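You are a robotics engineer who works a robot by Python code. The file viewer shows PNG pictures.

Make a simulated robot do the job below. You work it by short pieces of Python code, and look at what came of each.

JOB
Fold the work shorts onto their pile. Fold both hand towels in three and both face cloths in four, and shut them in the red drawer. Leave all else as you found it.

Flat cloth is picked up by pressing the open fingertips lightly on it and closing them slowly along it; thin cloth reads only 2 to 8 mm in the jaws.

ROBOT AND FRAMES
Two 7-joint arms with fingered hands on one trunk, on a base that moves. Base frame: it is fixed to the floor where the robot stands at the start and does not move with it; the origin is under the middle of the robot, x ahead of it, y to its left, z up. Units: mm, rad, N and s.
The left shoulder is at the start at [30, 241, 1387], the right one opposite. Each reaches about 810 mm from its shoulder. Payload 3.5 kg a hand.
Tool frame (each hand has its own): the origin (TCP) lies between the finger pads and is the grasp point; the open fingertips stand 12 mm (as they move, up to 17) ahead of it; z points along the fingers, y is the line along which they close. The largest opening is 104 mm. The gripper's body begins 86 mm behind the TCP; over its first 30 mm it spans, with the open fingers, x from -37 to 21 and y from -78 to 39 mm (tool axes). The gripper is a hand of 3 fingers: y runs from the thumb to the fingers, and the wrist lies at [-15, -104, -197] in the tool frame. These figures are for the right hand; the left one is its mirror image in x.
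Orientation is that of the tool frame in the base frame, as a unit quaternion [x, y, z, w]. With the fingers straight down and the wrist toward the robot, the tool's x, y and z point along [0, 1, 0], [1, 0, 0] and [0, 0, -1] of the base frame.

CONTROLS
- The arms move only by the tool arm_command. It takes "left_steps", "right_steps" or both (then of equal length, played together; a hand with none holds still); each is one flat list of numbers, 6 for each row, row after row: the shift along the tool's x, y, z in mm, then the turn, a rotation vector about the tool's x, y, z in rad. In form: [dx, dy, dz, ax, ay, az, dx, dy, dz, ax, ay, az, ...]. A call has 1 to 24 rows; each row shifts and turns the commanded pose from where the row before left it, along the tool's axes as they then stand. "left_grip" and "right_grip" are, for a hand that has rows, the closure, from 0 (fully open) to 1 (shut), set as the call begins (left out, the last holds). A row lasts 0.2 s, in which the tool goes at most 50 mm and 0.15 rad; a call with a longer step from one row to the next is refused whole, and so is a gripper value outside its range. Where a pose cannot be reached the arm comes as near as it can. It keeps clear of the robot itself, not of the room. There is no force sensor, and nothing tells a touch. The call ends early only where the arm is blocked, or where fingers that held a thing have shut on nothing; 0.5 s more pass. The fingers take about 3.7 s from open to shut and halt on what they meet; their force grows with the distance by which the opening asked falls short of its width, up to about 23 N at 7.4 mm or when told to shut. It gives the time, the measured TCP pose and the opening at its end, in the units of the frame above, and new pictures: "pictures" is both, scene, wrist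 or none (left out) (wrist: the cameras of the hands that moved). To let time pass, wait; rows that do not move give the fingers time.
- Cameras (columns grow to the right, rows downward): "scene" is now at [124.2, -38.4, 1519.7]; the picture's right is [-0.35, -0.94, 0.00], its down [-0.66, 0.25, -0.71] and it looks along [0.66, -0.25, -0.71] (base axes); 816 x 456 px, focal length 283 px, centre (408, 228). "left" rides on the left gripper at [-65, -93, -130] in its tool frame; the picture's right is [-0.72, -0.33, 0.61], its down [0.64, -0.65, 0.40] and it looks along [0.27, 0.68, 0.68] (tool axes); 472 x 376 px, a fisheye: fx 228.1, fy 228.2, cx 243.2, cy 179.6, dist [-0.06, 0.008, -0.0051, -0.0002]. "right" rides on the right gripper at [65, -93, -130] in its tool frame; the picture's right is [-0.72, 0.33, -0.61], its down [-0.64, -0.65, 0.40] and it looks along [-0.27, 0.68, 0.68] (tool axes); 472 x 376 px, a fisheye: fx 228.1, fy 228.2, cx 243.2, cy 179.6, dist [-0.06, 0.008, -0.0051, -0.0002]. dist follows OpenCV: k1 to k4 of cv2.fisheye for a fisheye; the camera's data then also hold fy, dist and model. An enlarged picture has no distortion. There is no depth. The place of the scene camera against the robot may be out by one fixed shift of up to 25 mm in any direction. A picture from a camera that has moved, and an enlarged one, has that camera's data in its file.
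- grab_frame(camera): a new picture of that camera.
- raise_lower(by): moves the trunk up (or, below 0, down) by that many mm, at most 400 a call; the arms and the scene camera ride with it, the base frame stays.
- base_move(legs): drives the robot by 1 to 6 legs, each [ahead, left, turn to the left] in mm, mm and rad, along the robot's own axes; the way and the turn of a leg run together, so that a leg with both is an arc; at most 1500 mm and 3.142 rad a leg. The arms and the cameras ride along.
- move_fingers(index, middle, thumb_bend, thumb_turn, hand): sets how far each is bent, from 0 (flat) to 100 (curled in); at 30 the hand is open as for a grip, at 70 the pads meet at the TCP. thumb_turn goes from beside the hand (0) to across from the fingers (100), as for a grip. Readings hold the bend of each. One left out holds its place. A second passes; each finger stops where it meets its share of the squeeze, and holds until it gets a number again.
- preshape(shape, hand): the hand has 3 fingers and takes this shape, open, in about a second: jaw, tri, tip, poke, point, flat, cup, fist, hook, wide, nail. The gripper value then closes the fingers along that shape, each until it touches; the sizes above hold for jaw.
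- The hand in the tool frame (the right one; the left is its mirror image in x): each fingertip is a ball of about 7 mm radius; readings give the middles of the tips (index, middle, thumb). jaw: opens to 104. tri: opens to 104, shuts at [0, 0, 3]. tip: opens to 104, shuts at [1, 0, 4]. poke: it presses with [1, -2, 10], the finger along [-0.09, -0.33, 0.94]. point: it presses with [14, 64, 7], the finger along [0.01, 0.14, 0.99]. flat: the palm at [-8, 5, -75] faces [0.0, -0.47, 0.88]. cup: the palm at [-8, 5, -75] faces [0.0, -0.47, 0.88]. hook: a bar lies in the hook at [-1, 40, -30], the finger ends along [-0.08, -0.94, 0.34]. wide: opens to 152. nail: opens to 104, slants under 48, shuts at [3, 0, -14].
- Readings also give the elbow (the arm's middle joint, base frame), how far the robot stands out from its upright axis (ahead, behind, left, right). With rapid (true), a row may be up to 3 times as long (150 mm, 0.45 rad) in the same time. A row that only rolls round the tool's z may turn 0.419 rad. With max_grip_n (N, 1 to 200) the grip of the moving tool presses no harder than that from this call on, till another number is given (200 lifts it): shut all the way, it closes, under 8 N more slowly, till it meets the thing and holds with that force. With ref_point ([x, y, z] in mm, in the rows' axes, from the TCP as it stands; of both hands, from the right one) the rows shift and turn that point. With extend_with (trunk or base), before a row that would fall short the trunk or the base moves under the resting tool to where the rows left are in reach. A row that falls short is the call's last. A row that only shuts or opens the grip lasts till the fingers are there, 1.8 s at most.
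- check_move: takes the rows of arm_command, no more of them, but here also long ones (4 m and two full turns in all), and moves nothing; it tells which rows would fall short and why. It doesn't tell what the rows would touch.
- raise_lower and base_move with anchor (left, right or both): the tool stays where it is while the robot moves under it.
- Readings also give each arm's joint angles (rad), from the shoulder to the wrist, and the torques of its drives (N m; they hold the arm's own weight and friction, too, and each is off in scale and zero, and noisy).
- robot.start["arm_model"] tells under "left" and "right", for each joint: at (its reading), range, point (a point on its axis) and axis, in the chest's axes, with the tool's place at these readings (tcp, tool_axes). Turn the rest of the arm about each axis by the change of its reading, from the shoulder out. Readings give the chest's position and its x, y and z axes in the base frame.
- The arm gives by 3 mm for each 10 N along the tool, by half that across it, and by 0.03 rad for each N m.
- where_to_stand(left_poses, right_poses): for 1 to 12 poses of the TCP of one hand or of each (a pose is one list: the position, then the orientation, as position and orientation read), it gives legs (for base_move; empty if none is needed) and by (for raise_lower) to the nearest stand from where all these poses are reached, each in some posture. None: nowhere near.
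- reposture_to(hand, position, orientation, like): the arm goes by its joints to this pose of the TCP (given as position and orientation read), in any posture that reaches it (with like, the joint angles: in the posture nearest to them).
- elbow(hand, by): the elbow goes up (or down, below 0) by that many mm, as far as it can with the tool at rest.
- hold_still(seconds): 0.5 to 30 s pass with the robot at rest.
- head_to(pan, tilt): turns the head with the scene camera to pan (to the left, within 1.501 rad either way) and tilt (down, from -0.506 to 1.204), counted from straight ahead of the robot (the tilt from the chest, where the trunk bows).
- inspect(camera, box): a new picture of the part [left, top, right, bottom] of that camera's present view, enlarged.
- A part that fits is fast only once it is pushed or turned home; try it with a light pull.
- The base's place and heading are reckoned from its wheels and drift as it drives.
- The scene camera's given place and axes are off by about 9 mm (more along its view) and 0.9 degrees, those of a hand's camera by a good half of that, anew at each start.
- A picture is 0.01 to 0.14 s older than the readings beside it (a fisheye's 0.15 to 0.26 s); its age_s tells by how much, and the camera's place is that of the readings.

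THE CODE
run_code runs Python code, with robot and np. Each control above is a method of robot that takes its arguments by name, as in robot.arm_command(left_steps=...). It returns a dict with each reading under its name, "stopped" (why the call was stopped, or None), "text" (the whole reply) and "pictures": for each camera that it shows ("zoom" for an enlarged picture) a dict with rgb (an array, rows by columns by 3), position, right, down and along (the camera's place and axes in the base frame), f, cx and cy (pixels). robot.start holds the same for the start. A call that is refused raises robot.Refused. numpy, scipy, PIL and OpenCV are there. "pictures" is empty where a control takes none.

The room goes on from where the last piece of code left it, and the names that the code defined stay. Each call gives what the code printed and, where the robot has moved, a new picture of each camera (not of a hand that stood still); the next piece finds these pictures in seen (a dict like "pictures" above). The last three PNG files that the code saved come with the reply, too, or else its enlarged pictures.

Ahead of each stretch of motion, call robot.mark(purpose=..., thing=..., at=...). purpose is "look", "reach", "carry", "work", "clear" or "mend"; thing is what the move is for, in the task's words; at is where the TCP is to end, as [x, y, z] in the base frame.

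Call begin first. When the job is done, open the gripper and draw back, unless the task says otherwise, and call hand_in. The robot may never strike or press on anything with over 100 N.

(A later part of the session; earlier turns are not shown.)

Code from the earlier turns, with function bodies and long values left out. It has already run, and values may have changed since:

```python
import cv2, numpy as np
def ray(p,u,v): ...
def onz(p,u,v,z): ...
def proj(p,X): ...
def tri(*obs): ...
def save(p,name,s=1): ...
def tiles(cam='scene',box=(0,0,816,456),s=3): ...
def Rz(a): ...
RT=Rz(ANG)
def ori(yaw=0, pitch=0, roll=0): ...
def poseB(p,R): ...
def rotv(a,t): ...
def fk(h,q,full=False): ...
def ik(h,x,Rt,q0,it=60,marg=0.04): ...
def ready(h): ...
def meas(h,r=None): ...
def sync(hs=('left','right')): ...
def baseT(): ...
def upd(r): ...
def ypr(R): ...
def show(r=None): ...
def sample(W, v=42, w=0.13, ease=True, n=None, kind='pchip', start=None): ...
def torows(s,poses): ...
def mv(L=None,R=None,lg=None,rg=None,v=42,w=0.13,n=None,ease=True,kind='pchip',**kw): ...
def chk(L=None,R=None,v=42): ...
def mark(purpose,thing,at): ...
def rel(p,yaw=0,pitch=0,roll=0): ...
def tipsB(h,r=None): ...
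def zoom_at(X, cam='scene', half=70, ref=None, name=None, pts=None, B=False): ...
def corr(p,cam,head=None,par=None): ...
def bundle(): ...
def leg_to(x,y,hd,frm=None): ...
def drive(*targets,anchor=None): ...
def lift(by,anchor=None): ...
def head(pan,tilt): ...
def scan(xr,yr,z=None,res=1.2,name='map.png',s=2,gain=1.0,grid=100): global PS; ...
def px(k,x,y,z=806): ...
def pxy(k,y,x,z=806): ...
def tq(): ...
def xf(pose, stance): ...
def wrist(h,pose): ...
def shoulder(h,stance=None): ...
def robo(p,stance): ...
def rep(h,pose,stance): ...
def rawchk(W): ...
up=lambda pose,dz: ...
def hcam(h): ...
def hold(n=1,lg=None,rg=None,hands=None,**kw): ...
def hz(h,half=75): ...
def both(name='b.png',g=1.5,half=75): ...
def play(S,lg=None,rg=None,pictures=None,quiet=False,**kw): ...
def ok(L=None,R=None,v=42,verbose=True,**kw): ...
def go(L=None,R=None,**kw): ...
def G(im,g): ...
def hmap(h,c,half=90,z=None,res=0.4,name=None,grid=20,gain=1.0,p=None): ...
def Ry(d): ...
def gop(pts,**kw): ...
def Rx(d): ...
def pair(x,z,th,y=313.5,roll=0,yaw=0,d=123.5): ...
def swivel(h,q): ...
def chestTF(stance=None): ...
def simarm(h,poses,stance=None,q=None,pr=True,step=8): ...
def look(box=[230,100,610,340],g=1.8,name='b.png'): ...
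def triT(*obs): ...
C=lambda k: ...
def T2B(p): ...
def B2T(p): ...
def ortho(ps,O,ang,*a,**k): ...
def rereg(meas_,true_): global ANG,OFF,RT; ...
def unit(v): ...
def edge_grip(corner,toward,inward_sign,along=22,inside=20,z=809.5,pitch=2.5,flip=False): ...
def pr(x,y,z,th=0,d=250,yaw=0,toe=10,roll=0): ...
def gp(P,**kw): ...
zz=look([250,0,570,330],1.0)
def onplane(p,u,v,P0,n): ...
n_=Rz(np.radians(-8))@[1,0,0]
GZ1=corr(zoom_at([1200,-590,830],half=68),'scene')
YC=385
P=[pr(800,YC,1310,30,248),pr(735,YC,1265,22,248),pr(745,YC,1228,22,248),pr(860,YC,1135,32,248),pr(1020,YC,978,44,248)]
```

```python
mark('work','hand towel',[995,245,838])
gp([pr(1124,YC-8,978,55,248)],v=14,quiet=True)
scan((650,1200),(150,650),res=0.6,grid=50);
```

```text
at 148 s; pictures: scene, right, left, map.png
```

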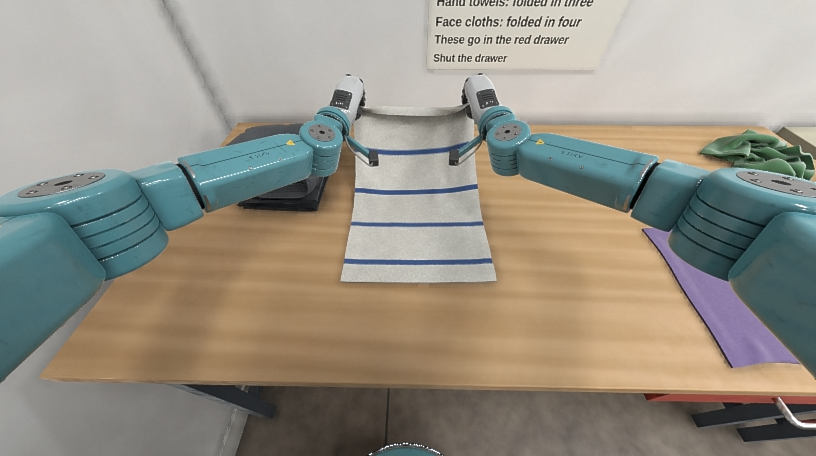

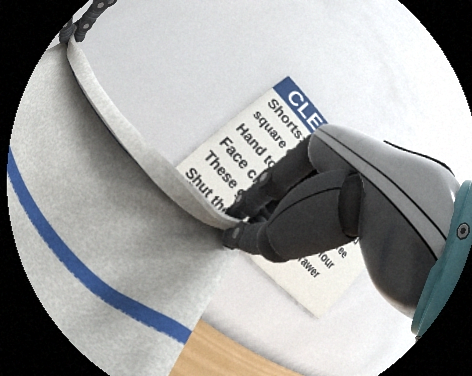

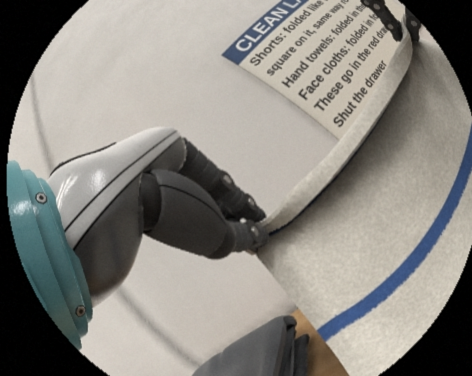

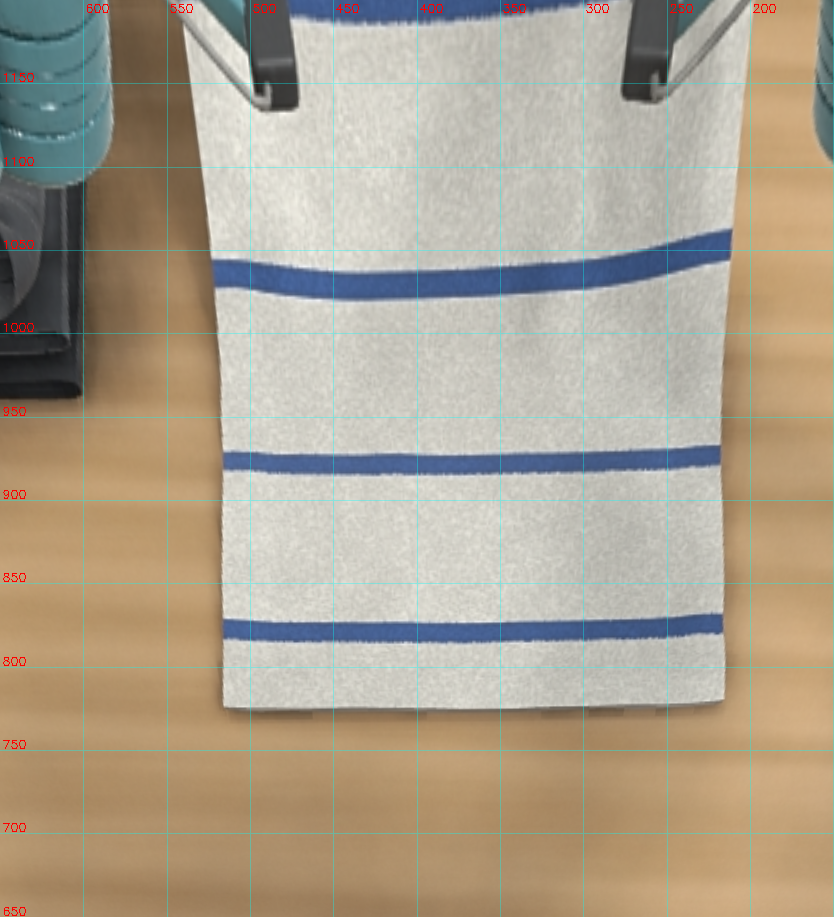

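```python
YC=372
gp([pr(1106,YC,935,54,248),pr(1055,YC,880,48,248),pr(1003,YC,838,42,248)],v=18,quiet=True)
scan((700,1200),(150,650),res=0.6,grid=50,name='a.png',z=810);
hold(4,lg=0.62,rg=0.62,quiet=True)
mark('reach','hand towel',[796,240,860])
gp([pr(965,YC,848,40,250),pr(880,YC,890,20,330,toe=14)],v=24)
scan((700,1200),(150,650),res=0.6,grid=50,z=808);
```

```text
t=155.1 base 329 395 0.8 chest [ 387.8  392.1 1166.2] bow 0.162
  left [879.7 537.2 890. ] ypr [-15.   19.5   5. ] dev [-0.3  0.2  0. ] open 38.9 elbow [ 617.6  834.4 1086. ] q [1.39, 0.81, -1.6, 2.08, 0.24, -1.12, 1.32]
  right [879.9 207.6 890.1] ypr [14.8 19.5 -4.9] dev [-0.1  0.6  0.1] open 39.6 elbow [ 599.9  -77.1 1105. ] q [1.44, 0.96, -1.67, 2.13, 0.24, -1.02, 1.34]
at 155 s; pictures: scene, right, left, a.png, map.png
```

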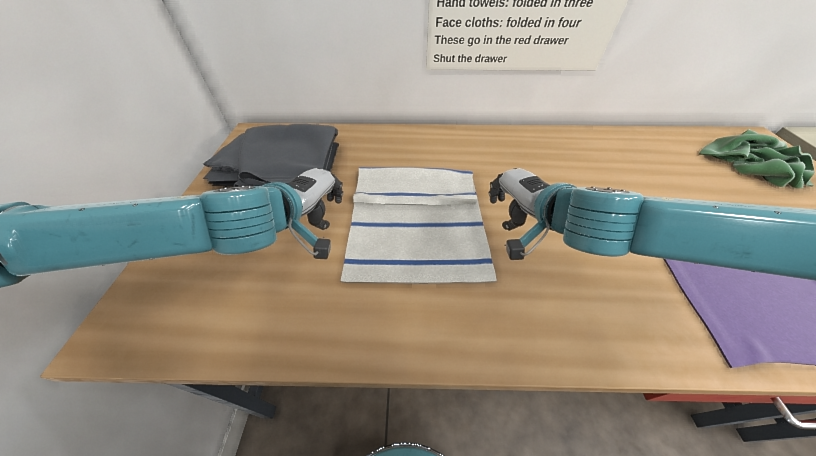

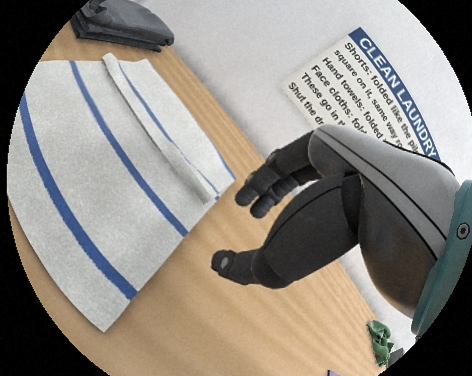

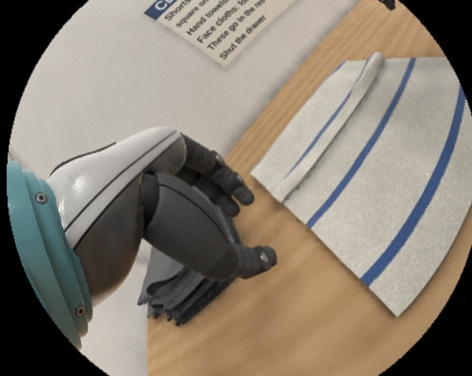

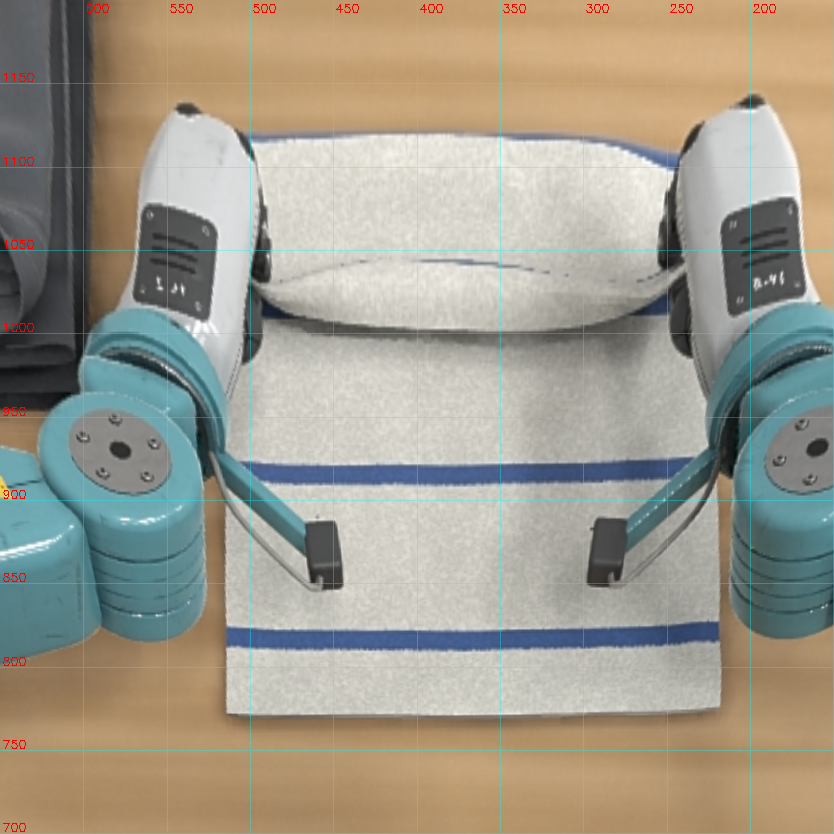

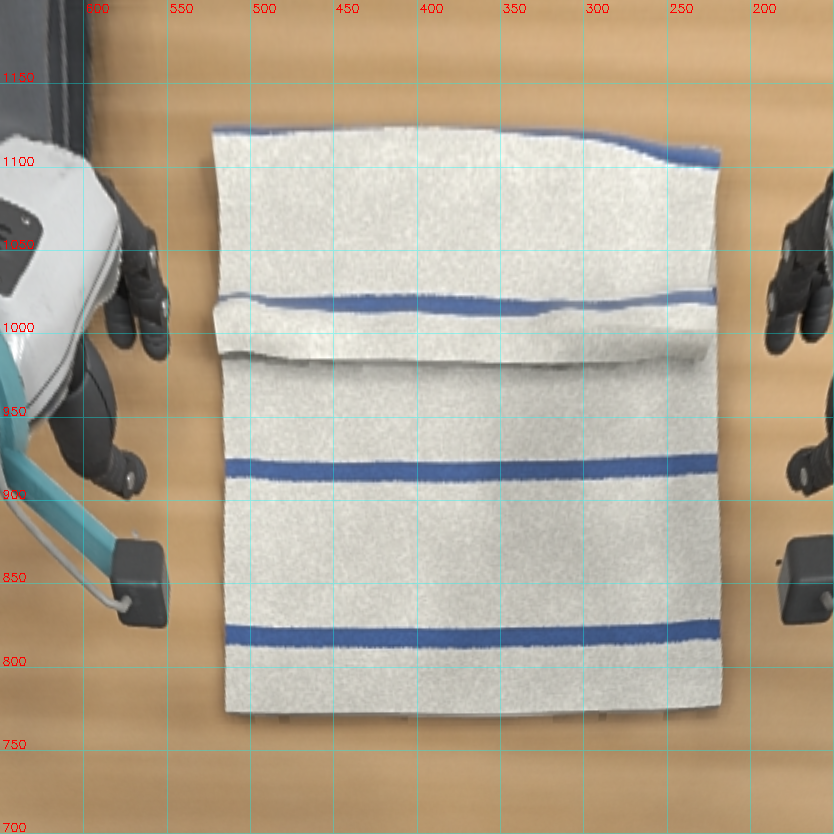

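```python
gL=([790,493,810.5],ori(-8,2.5));gR=([792,243,810.5],ori(8,2.5))
go([up(gL,45)],[up(gR,45)],lg=0.68,rg=0.68)
save(np.hstack([hmap('left',gL[0],60),hmap('right',gR[0],60)]),'a.png',1.7)
```

```text
t=156.4 base 329 395 0.8 chest [ 388.   392.1 1165.5] bow 0.162
  left [789.5 493.1 855.1] ypr [-8.1  2.7  0.3] dev [-0.5  0.1 -0.4] open 31.7 elbow [ 640.   800.1 1069. ] q [1.36, 0.67, -1.6, 2.19, 0.49, -1.42, 1.45]
  right [791.2 243.1 855.1] ypr [7.8 2.7 0.2] dev [-0.8  0.1 -0.4] open 31.4 elbow [ 620.1  -56.7 1095. ] q [1.43, 0.87, -1.68, 2.26, 0.5, -1.3, 1.45]
at 156 s; pictures: scene, right, left, a.png
```

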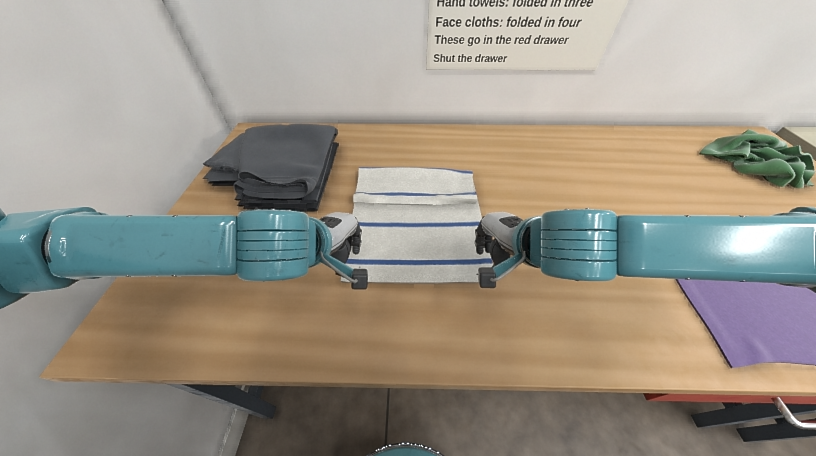

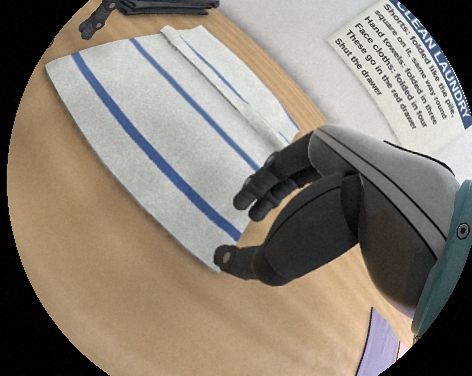

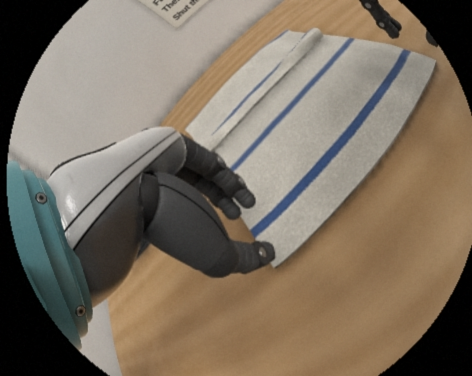

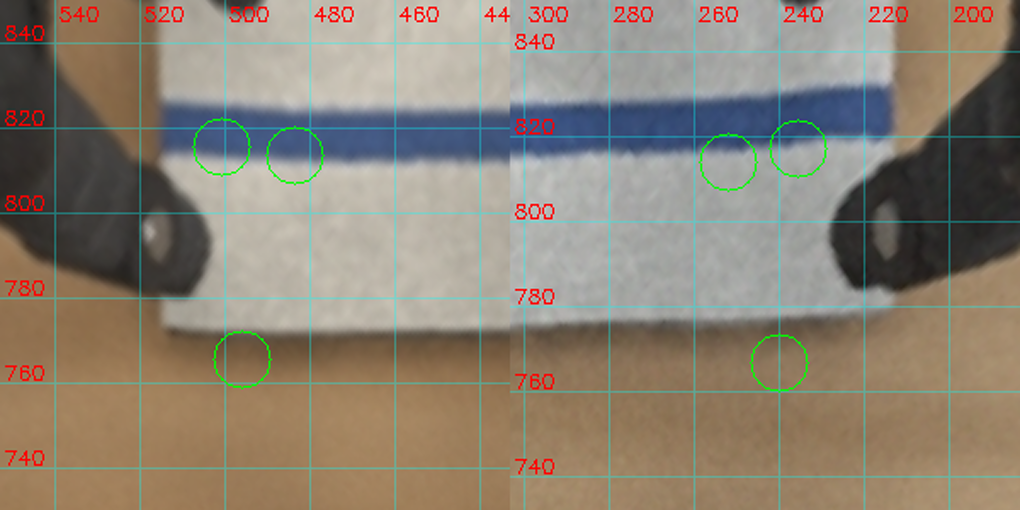

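```python
gL=([787,493,811],ori(-8,2.5));gR=([791,239,810.5],ori(8,2.5))
mv([up(gL,10),gL],[up(gR,10),gR],v=14,quiet=True)
hold(6,lg=1,rg=1);both('b.png',1.0)
YC=366
mark('work','hand towel',[1083,239,835])
gp([pr(805,YC,860,2,254,0,8),pr(900,YC,935,0,254,0,8)],v=22)
```

```text
t=160.8 base 329 395 0.8 chest [ 387.3  392.  1166. ] bow 0.161
  left [788.5 492.7 814.7] ypr [-8.2  2.9 -0. ] dev [ 1.5 -0.3  3.7] open 0.0 elbow [ 632.9  796.3 1050. ] q [1.29, 0.65, -1.66, 2.12, 0.38, -1.35, 1.48]
  right [791.2 239.9 813.3] ypr [8.1 2.7 0.3] dev [0.2 0.9 2.8] open 0.0 elbow [ 614.   -54.7 1074. ] q [1.33, 0.86, -1.72, 2.19, 0.39, -1.22, 1.47]
t=163.2 base 329 395 0.8 chest [ 388.1  392.  1165.6] bow 0.162
  left [900.  492.8 935.1] ypr [-8.2  0.1  0.1] dev [ 0.  -0.2  0.1] open 0.0 elbow [ 671.2  771.2 1120. ] q [1.56, 0.56, -1.45, 1.78, 0.86, -1.32, 1.11]
  right [899.7 239.7 935. ] ypr [ 7.9 -0.   0.2] dev [-0.3  0.7  0. ] open 0.0 elbow [ 653.5  -29.2 1143. ] q [1.65, 0.75, -1.56, 1.86, 0.93, -1.21, 1.11]
at 163 s; pictures: scene, right, left, b.png
```

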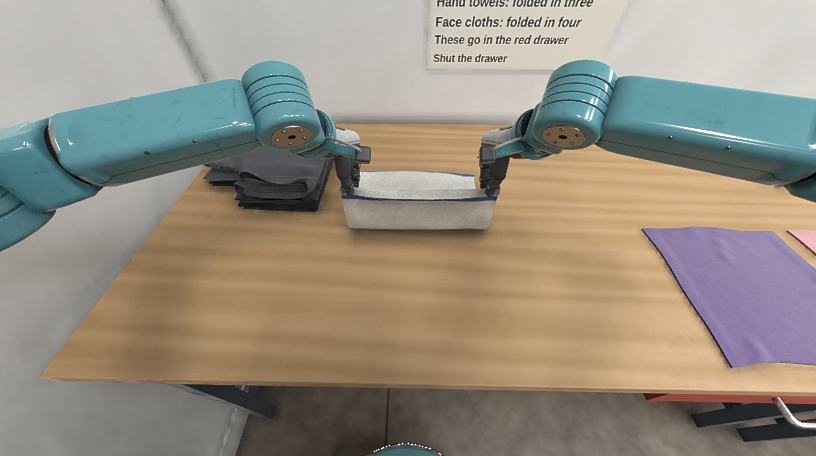

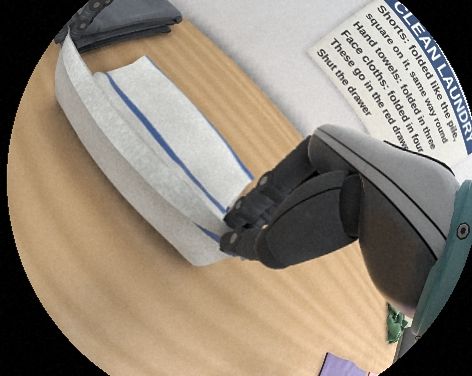

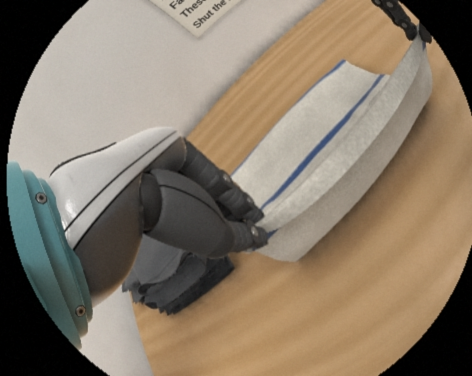

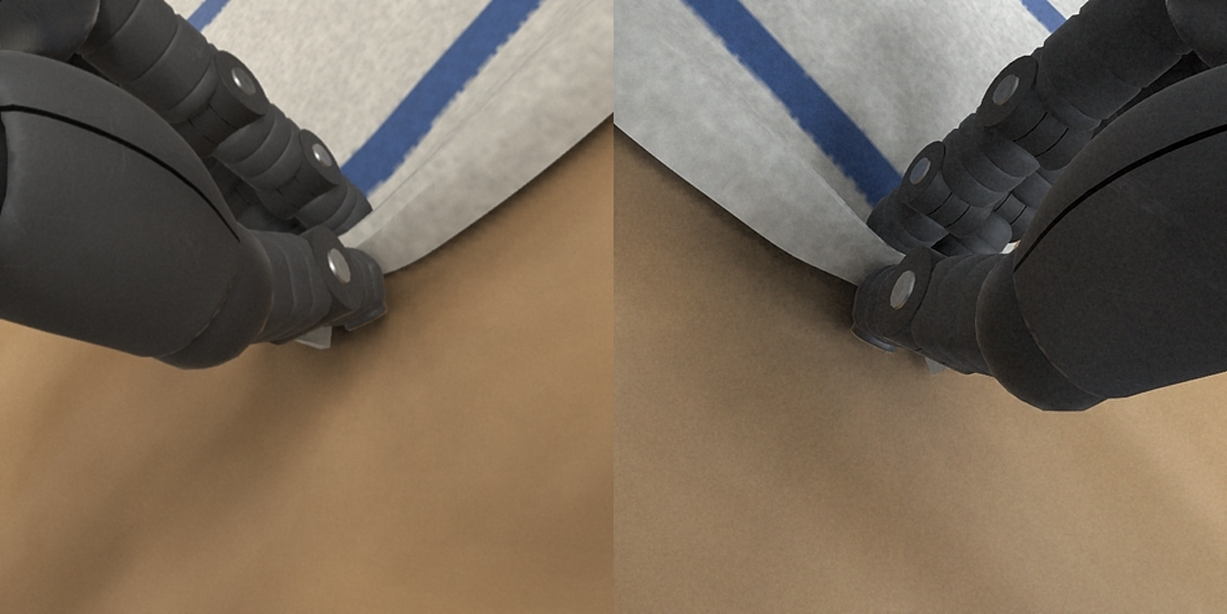

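```python
b=baseT();drive((b[0]+78,b[1],np.degrees(b[2])))
scan((800,1200),(150,650),res=0.6,grid=50,z=812);
save(np.hstack([hmap('left',(1020,450),130,z=812,res=0.5),hmap('right',(1020,280),130,z=812,res=0.5)]),'a.png',1.2)
```

```text
t=164.7 base 408 394 1.0 chest [ 465.5  392.2 1165.7] bow 0.162
  left [977.3 493.4 935.6] ypr [-8.2  0.1  0.1] dev [0. 0. 0.] open 0.0 elbow [ 748.1  771.2 1120. ] q [1.56, 0.56, -1.45, 1.78, 0.86, -1.32, 1.11]
  right [977.1 240.  935.2] ypr [7.9 0.1 0.1] dev [0. 0. 0.] open 0.0 elbow [ 731.4  -28.8 1143. ] q [1.65, 0.75, -1.56, 1.86, 0.93, -1.21, 1.11]
at 165 s; pictures: scene, right, left, map.png, a.png
```

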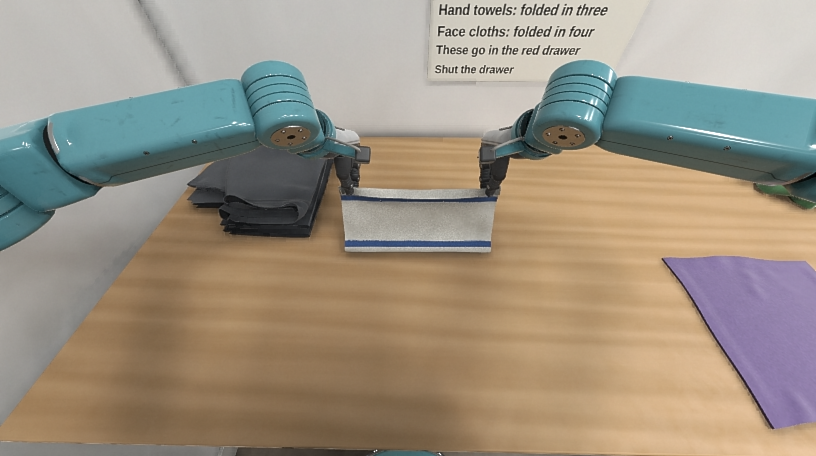

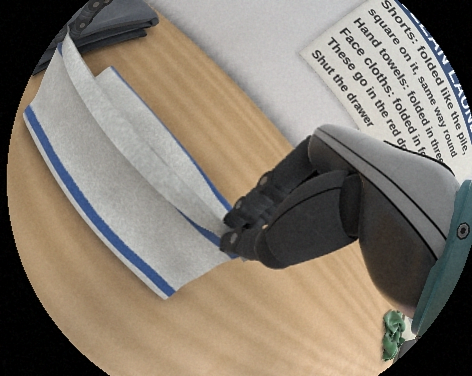

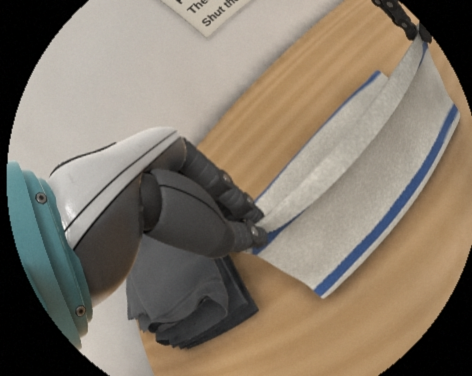

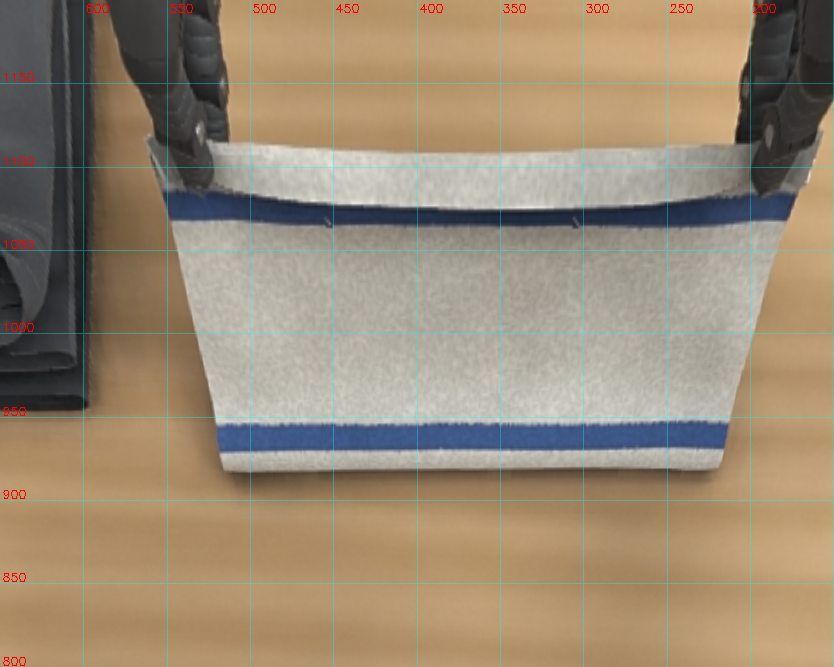

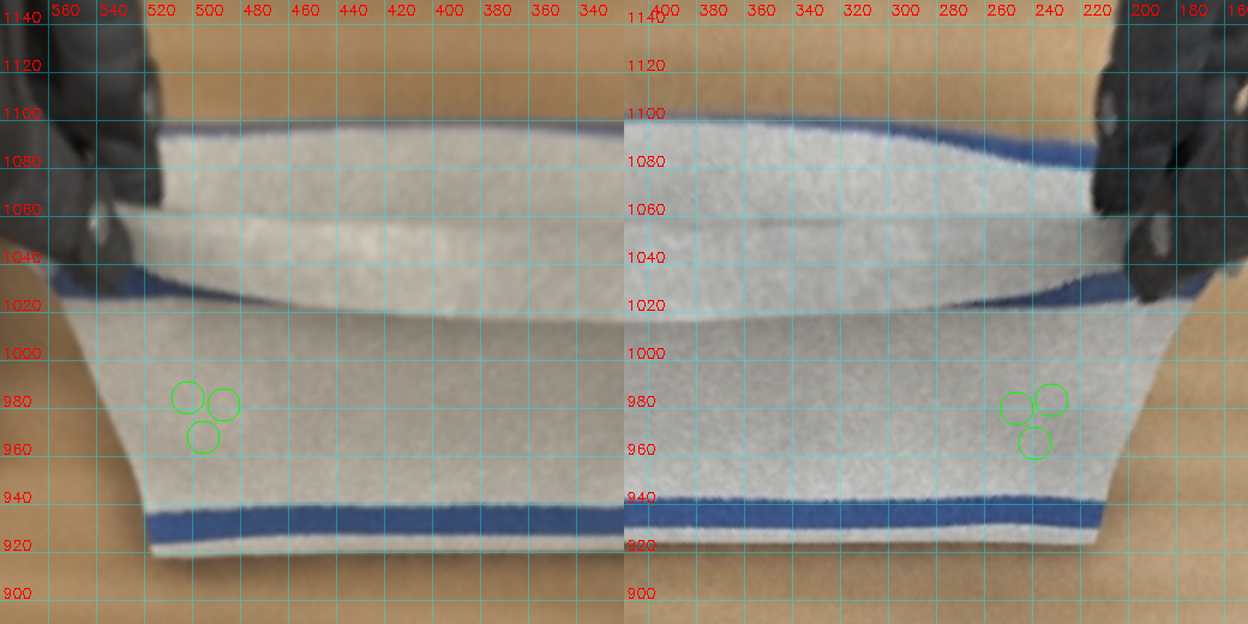

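```python
gp([pr(1020,YC,880,-8,254,0,8),pr(1052,YC,833,-12,254,0,8)],v=18,quiet=True)
mark('clear','hand towel',[1050,200,930])
hold(3,lg=0.75,rg=0.75,quiet=True)
gp([pr(1085,YC,832,-4,254,0,8),pr(1108,YC,838,4,256,0,8),pr(1100,YC,880,8,300,0,8),pr(1020,YC,950,12,440,0,12)],v=24)
scan((800,1200),(150,650),res=0.6,grid=50,z=812);
z=zoom_at([1010,366,810],half=90);save(z['rgb'],'a.png',1.3)
```

```text
t=172.1 base 408 394 1.0 chest [ 466.2  392.2 1166. ] bow 0.162
  left [1020.3  585.6  949.9] ypr [-12.1  11.6   2.3] dev [ 0.3 -0.4 -0.1] open 27.4 elbow [ 703.2  836.6 1123. ] q [1.54, 0.82, -1.45, 1.82, 0.76, -1.03, 0.95]
  right [1020.5  146.8  949.7] ypr [12.2 11.8 -2.3] dev [ 0.5  0.8 -0.3] open 27.7 elbow [ 679.9  -82.3 1142. ] q [1.62, 0.99, -1.56, 1.84, 0.83, -0.9, 0.89]
at 172 s; pictures: scene, right, left, map.png, a.png
```

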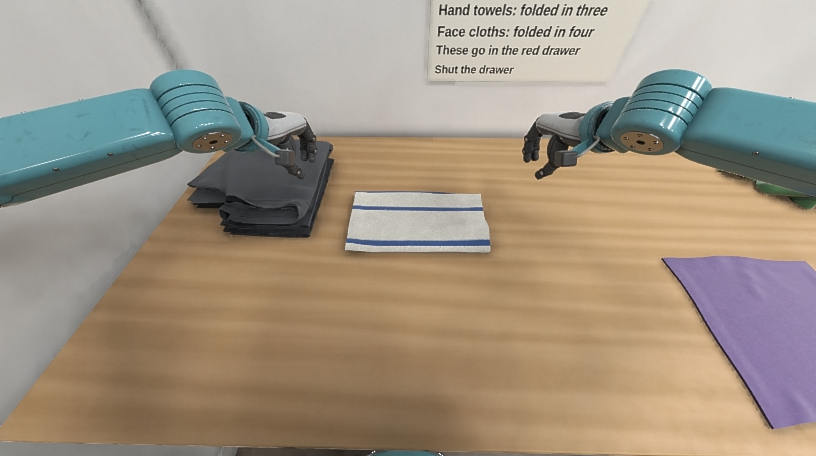

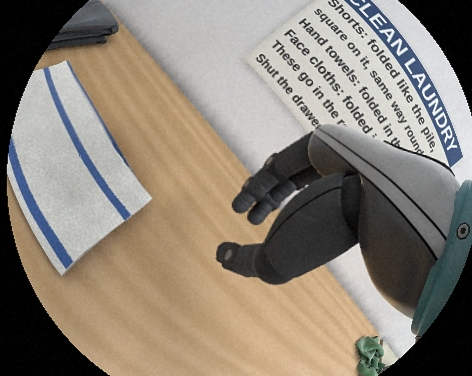

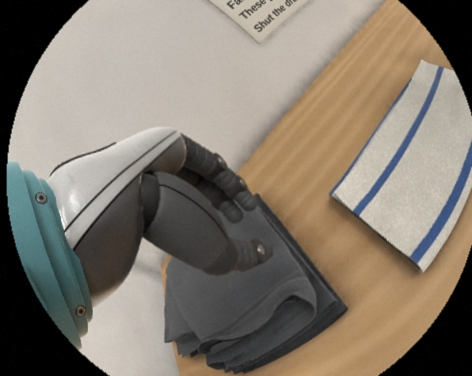

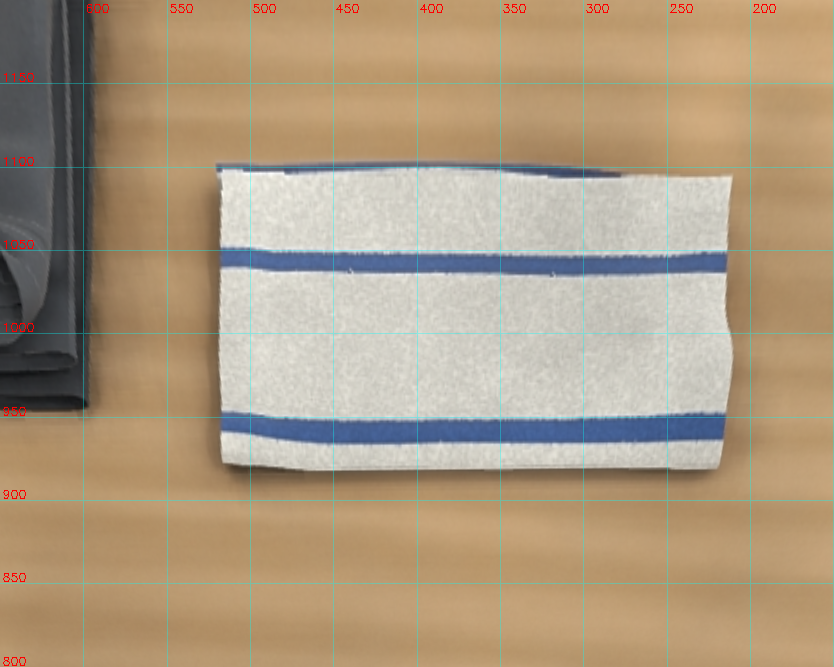

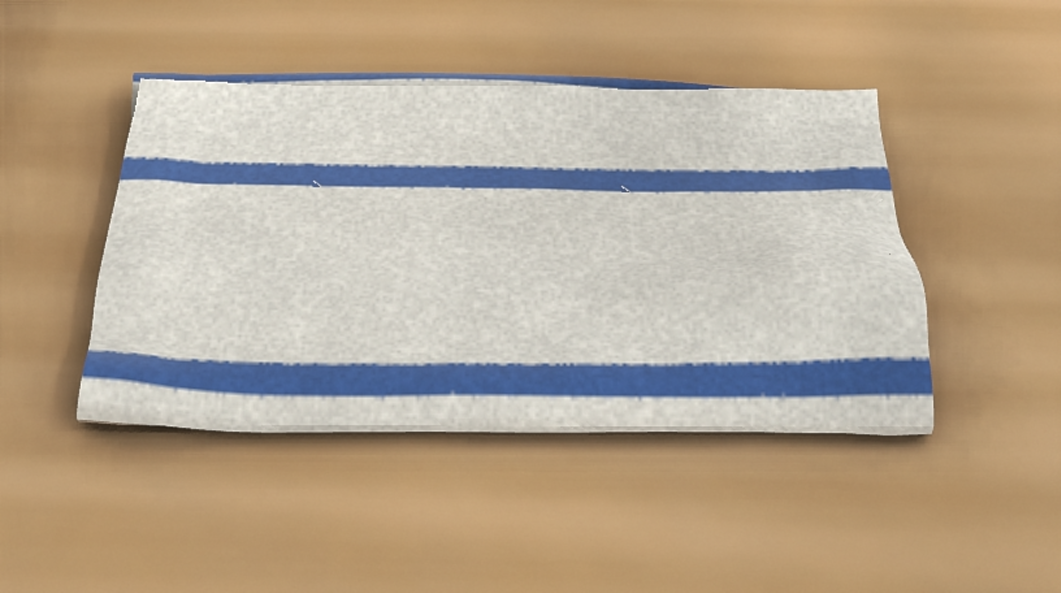

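```python
mark('reach','hand towel',[1150,-430,900])
drive((392,-440,-22))
head(0.15,0.7)
scan((950,1400),(-800,-300),res=0.5,gain=1.4,grid=50,z=812);
GZ2=corr(zoom_at([1200,-590,830],half=72),'scene');save(G(GZ2['rgb'],1.5),'a.png',1.6)
```

```text
t=176.8 base 380 -427 -23.6 chest [ 429.  -451.6 1166. ] bow 0.162
  left [1013.6 -504.1  949.9] ypr [-36.5  11.5   2.4] dev [0. 0. 0.] open 27.4 elbow [ 828.4 -145.  1123. ] q [1.54, 0.82, -1.45, 1.82, 0.76, -1.03, 0.95]
  right [ 832.6 -904.3  949.8] ypr [-12.2  11.7  -2.3] dev [0. 0. 0.] open 27.7 elbow [ 427.6 -971.8 1142. ] q [1.62, 0.99, -1.56, 1.84, 0.83, -0.9, 0.89]
at 178 s; pictures: scene, right, left, map.png, a.png
```

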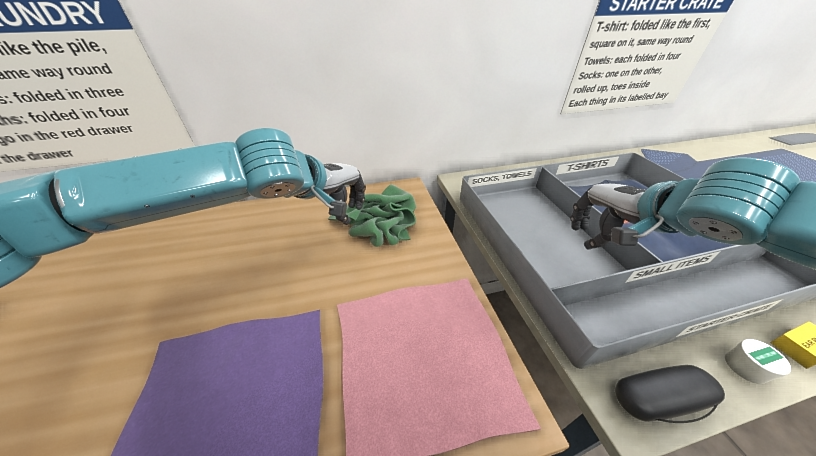

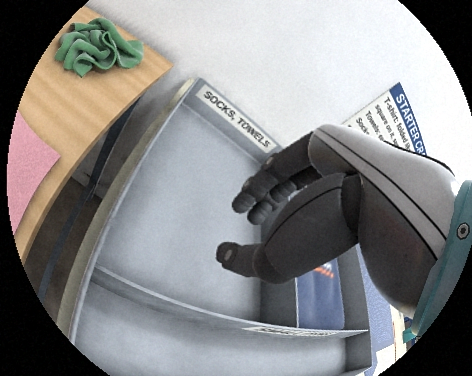

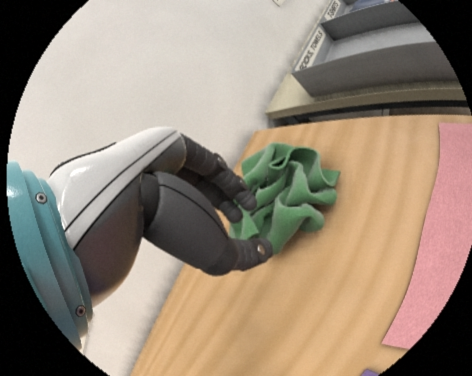

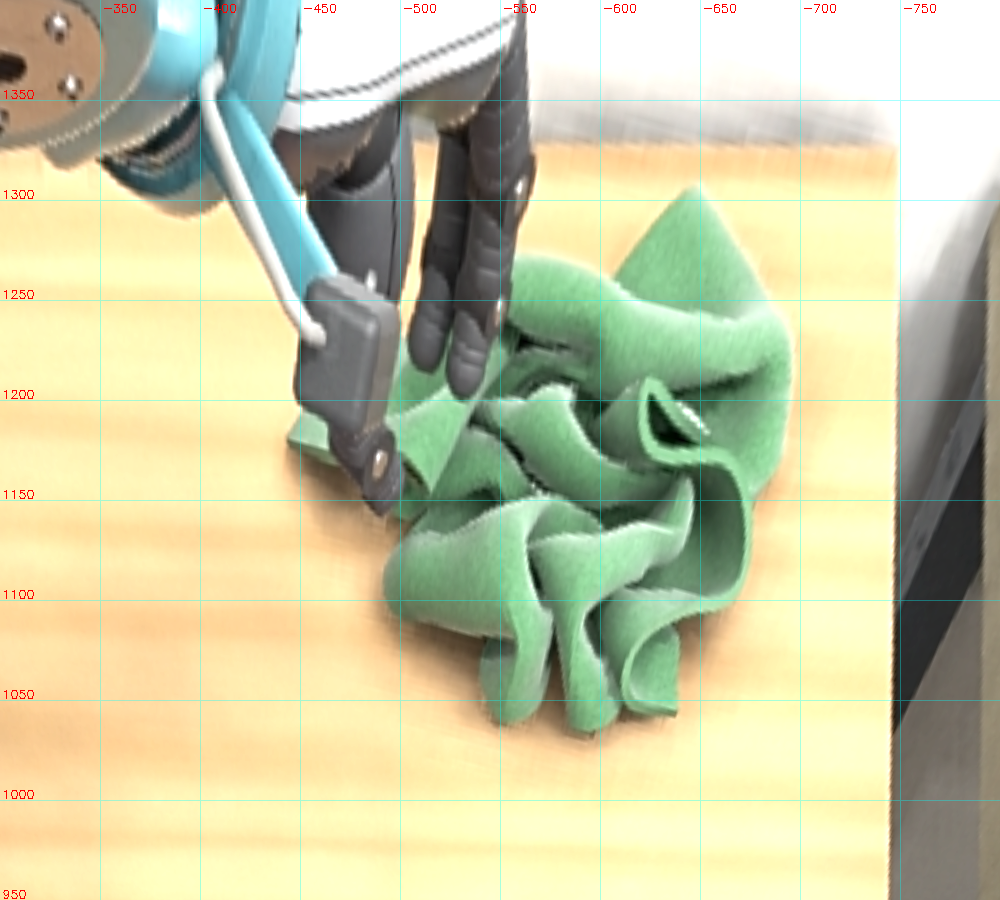

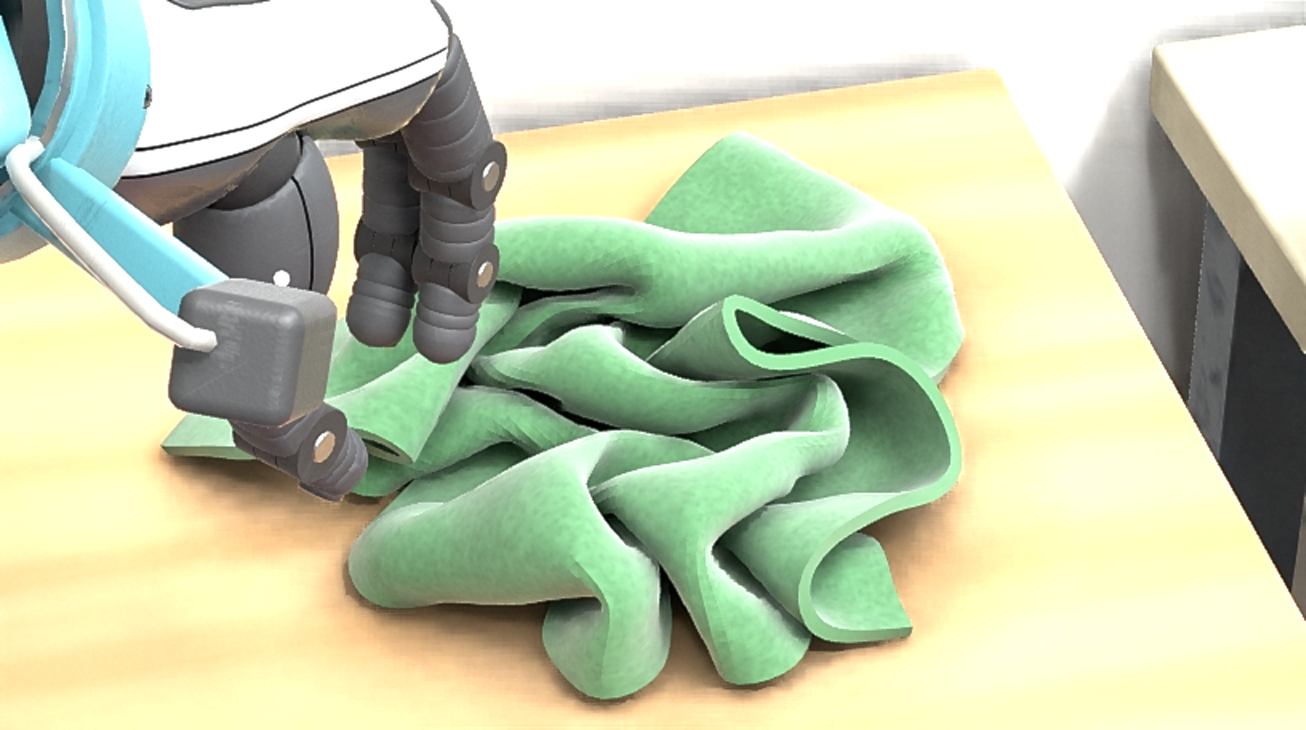

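```python
GZR=corr(zoom_at([1180,-580,820],cam='right',half=52),'right');GZL=corr(zoom_at([1170,-580,820],cam='left',half=65),'left')
save(G(GZR['rgb'],1.4),'a.png',2.2);save(G(GZL['rgb'],1.4),'b.png',2.2)
```

```text
at 178 s; pictures: a.png, b.png
```

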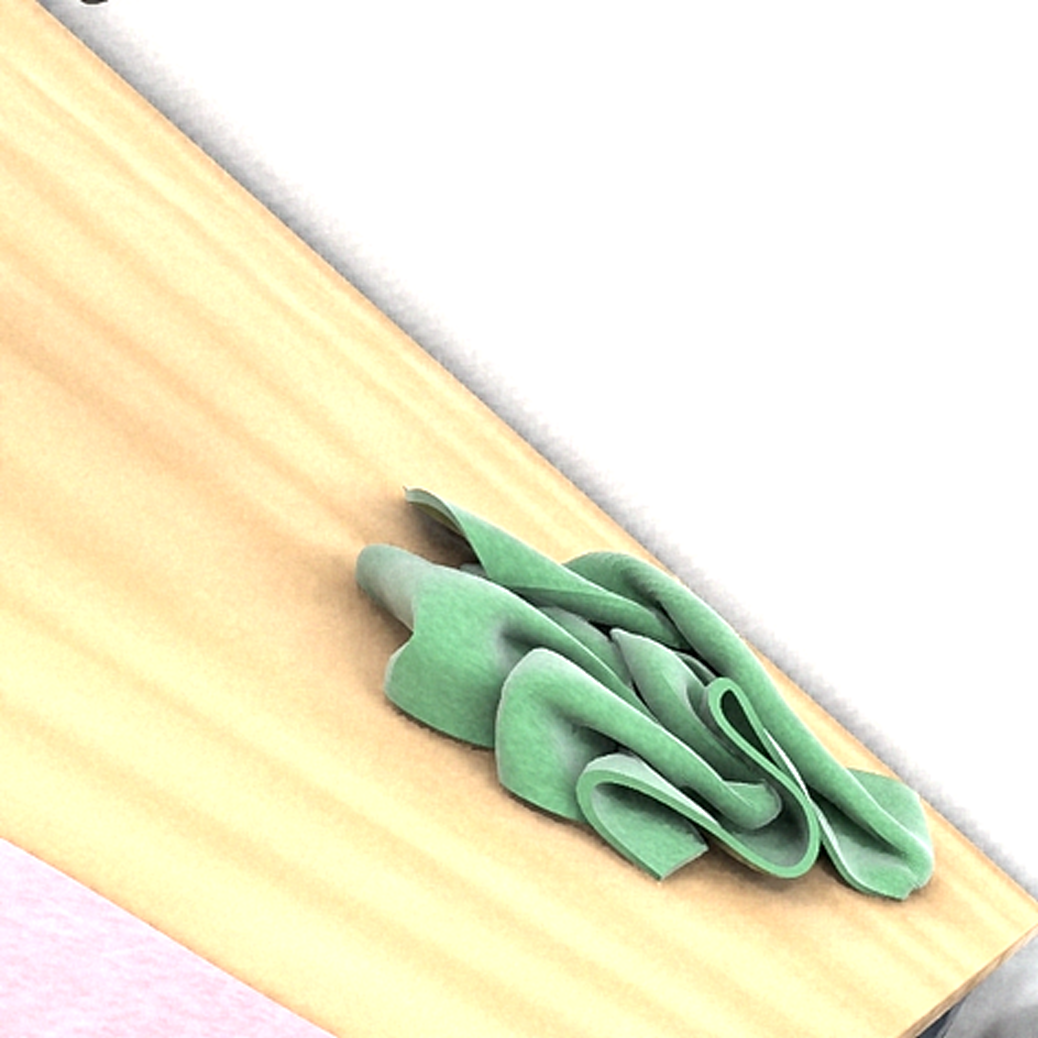

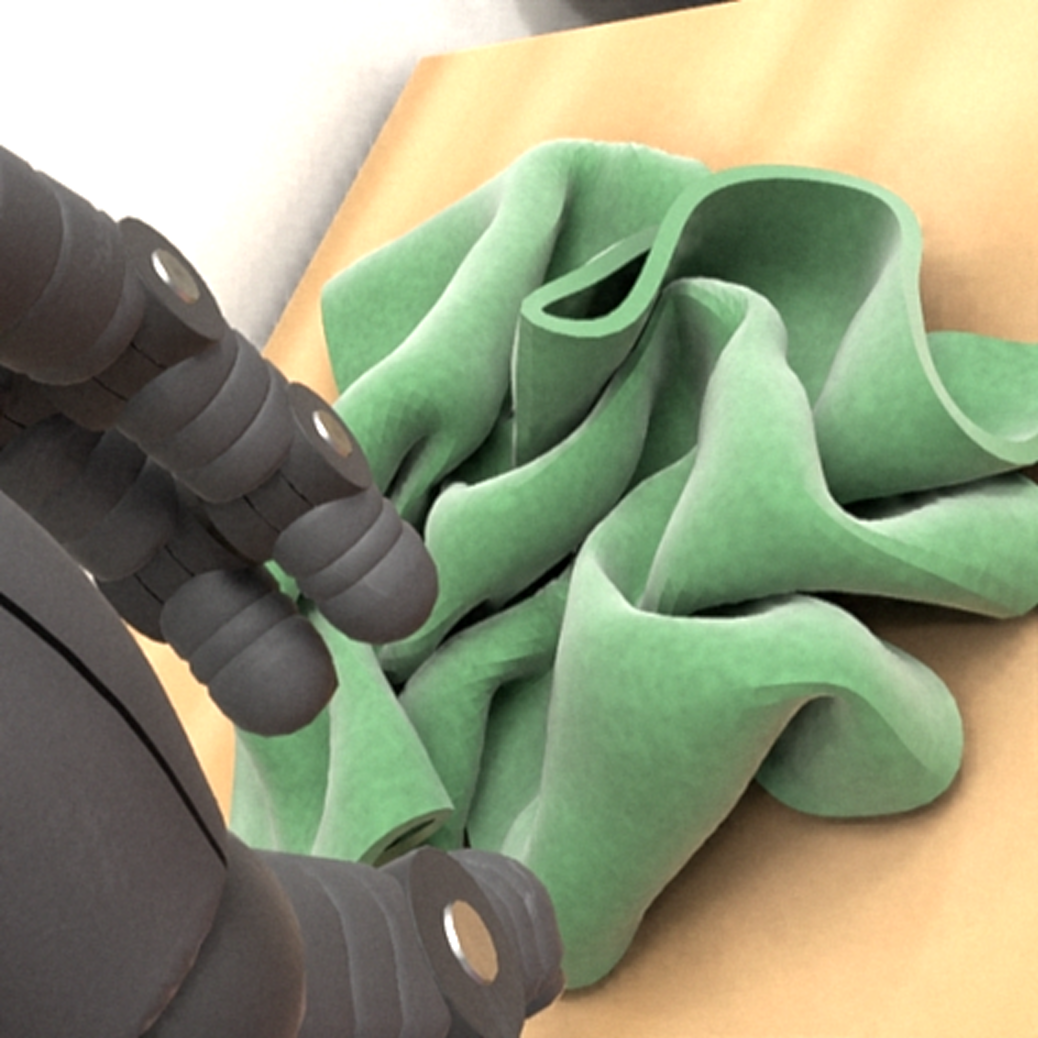

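```python
c1,e=triT((GZ2,163/1.6,446/1.6),(GZR,406/2.2,489/2.2));print('C1',c1,e)
print('loop',triT((GZ2,412/1.6,460/1.6),(GZL,450/2.2,812/2.2)))
print('C3',triT((GZ2,911/1.6,630/1.6),(GZR,661/2.2,877/2.2)))
print('C2',triT((GZ2,735/1.6,135/1.6),(GZL,324/2.2,288/2.2)))
for uv in [(112,390),(200,400),(300,385),(420,420),(210,300),(290,243),(320,215)]: print(uv,B2T(onz(GZ1,uv[0]/1.6,uv[1]/1.6,c1[2])))
```

```text
C1 [1200.  -442.5  798.7] [1.7, 1.7]
loop (array([1152.6, -514.2,  812. ]), [1.0, 1.0])
C3 (array([1059.1, -643.2,  798.7]), [1.8, 1.8])
C2 (array([1303.5, -647. ,  813.6]), [0.8, 0.8])
(112, 390) [1204.9 -443.5  798.7]
(200, 400) [1196.5 -467.9  798.7]
(300, 385) [1198.8 -499.2  798.7]
(420, 420) [1178.1 -528.5  798.7]
(210, 300) [1242.7 -485.3  798.7]
(290, 243) [1267.6 -519.4  798.7]
(320, 215) [1280.9 -533.9  798.7]
at 178 s; pictures: none, as the robot has not moved
```

```python
SG=(402,-480,-35)
gL=(np.array([1200,-467,812.]),ori(-45,7))
Lw=xf(up(gL,75),SG)
print(Lw[0])
mark('reach','hand towel',gL[0])
Lpre=(np.array([1000.,-440,950]),Lw[1])
go([xf((gL[0]+[-75,45,110],gL[1]),SG)],[rel([470,-190,985],12,10)],lg=0.62,rg=0.56,quiet=True)
drive(SG)
go([up(gL,45)])
save(hmap('left',gL[0],70,z=806,gain=1.4),'a.png',2)
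```

```text
[1159.2 -257.4  887. ]
t=181.4 base 397 -479 -34.4 chest [ 446.4 -512.7 1166.6] bow 0.161
  left [1124.3 -413.6  921.9] ypr [-44.5   7.   -0. ] dev [0. 0. 0.] open 38.9 elbow [ 831.8 -134.2 1144. ] q [1.46, 1.37, -1.44, 1.58, 1.48, -0.67, 0.05]
  right [ 682.9 -902.   985.2] ypr [-22.2   9.9   0.1] dev [0. 0. 0.] open 45.2 elbow [  321.7 -1025.5  1154. ] q [1.66, 1.08, -1.5, 2.4, 0.8, -1.25, 1.22]
t=182.8 base 398 -479 -34.4 chest [ 446.4 -513.2 1166.6] bow 0.161
  left [1200.  -467.6  857.3] ypr [-45.    6.9  -0.2] dev [ 0.  -0.6  0.3] open 38.9 elbow [ 880.9 -236.4 1099. ] q [1.37, 0.97, -1.37, 0.98, 1.69, -0.62, -0.32]
  right [ 682.9 -902.4  985.3] ypr [-22.2  10.    0.2] dev [-0.  -0.4  0.1] open 45.2 elbow [  321.7 -1025.5  1154. ] q [1.66, 1.08, -1.5, 2.4, 0.8, -1.25, 1.22]
at 183 s; pictures: scene, right, left, a.png
```

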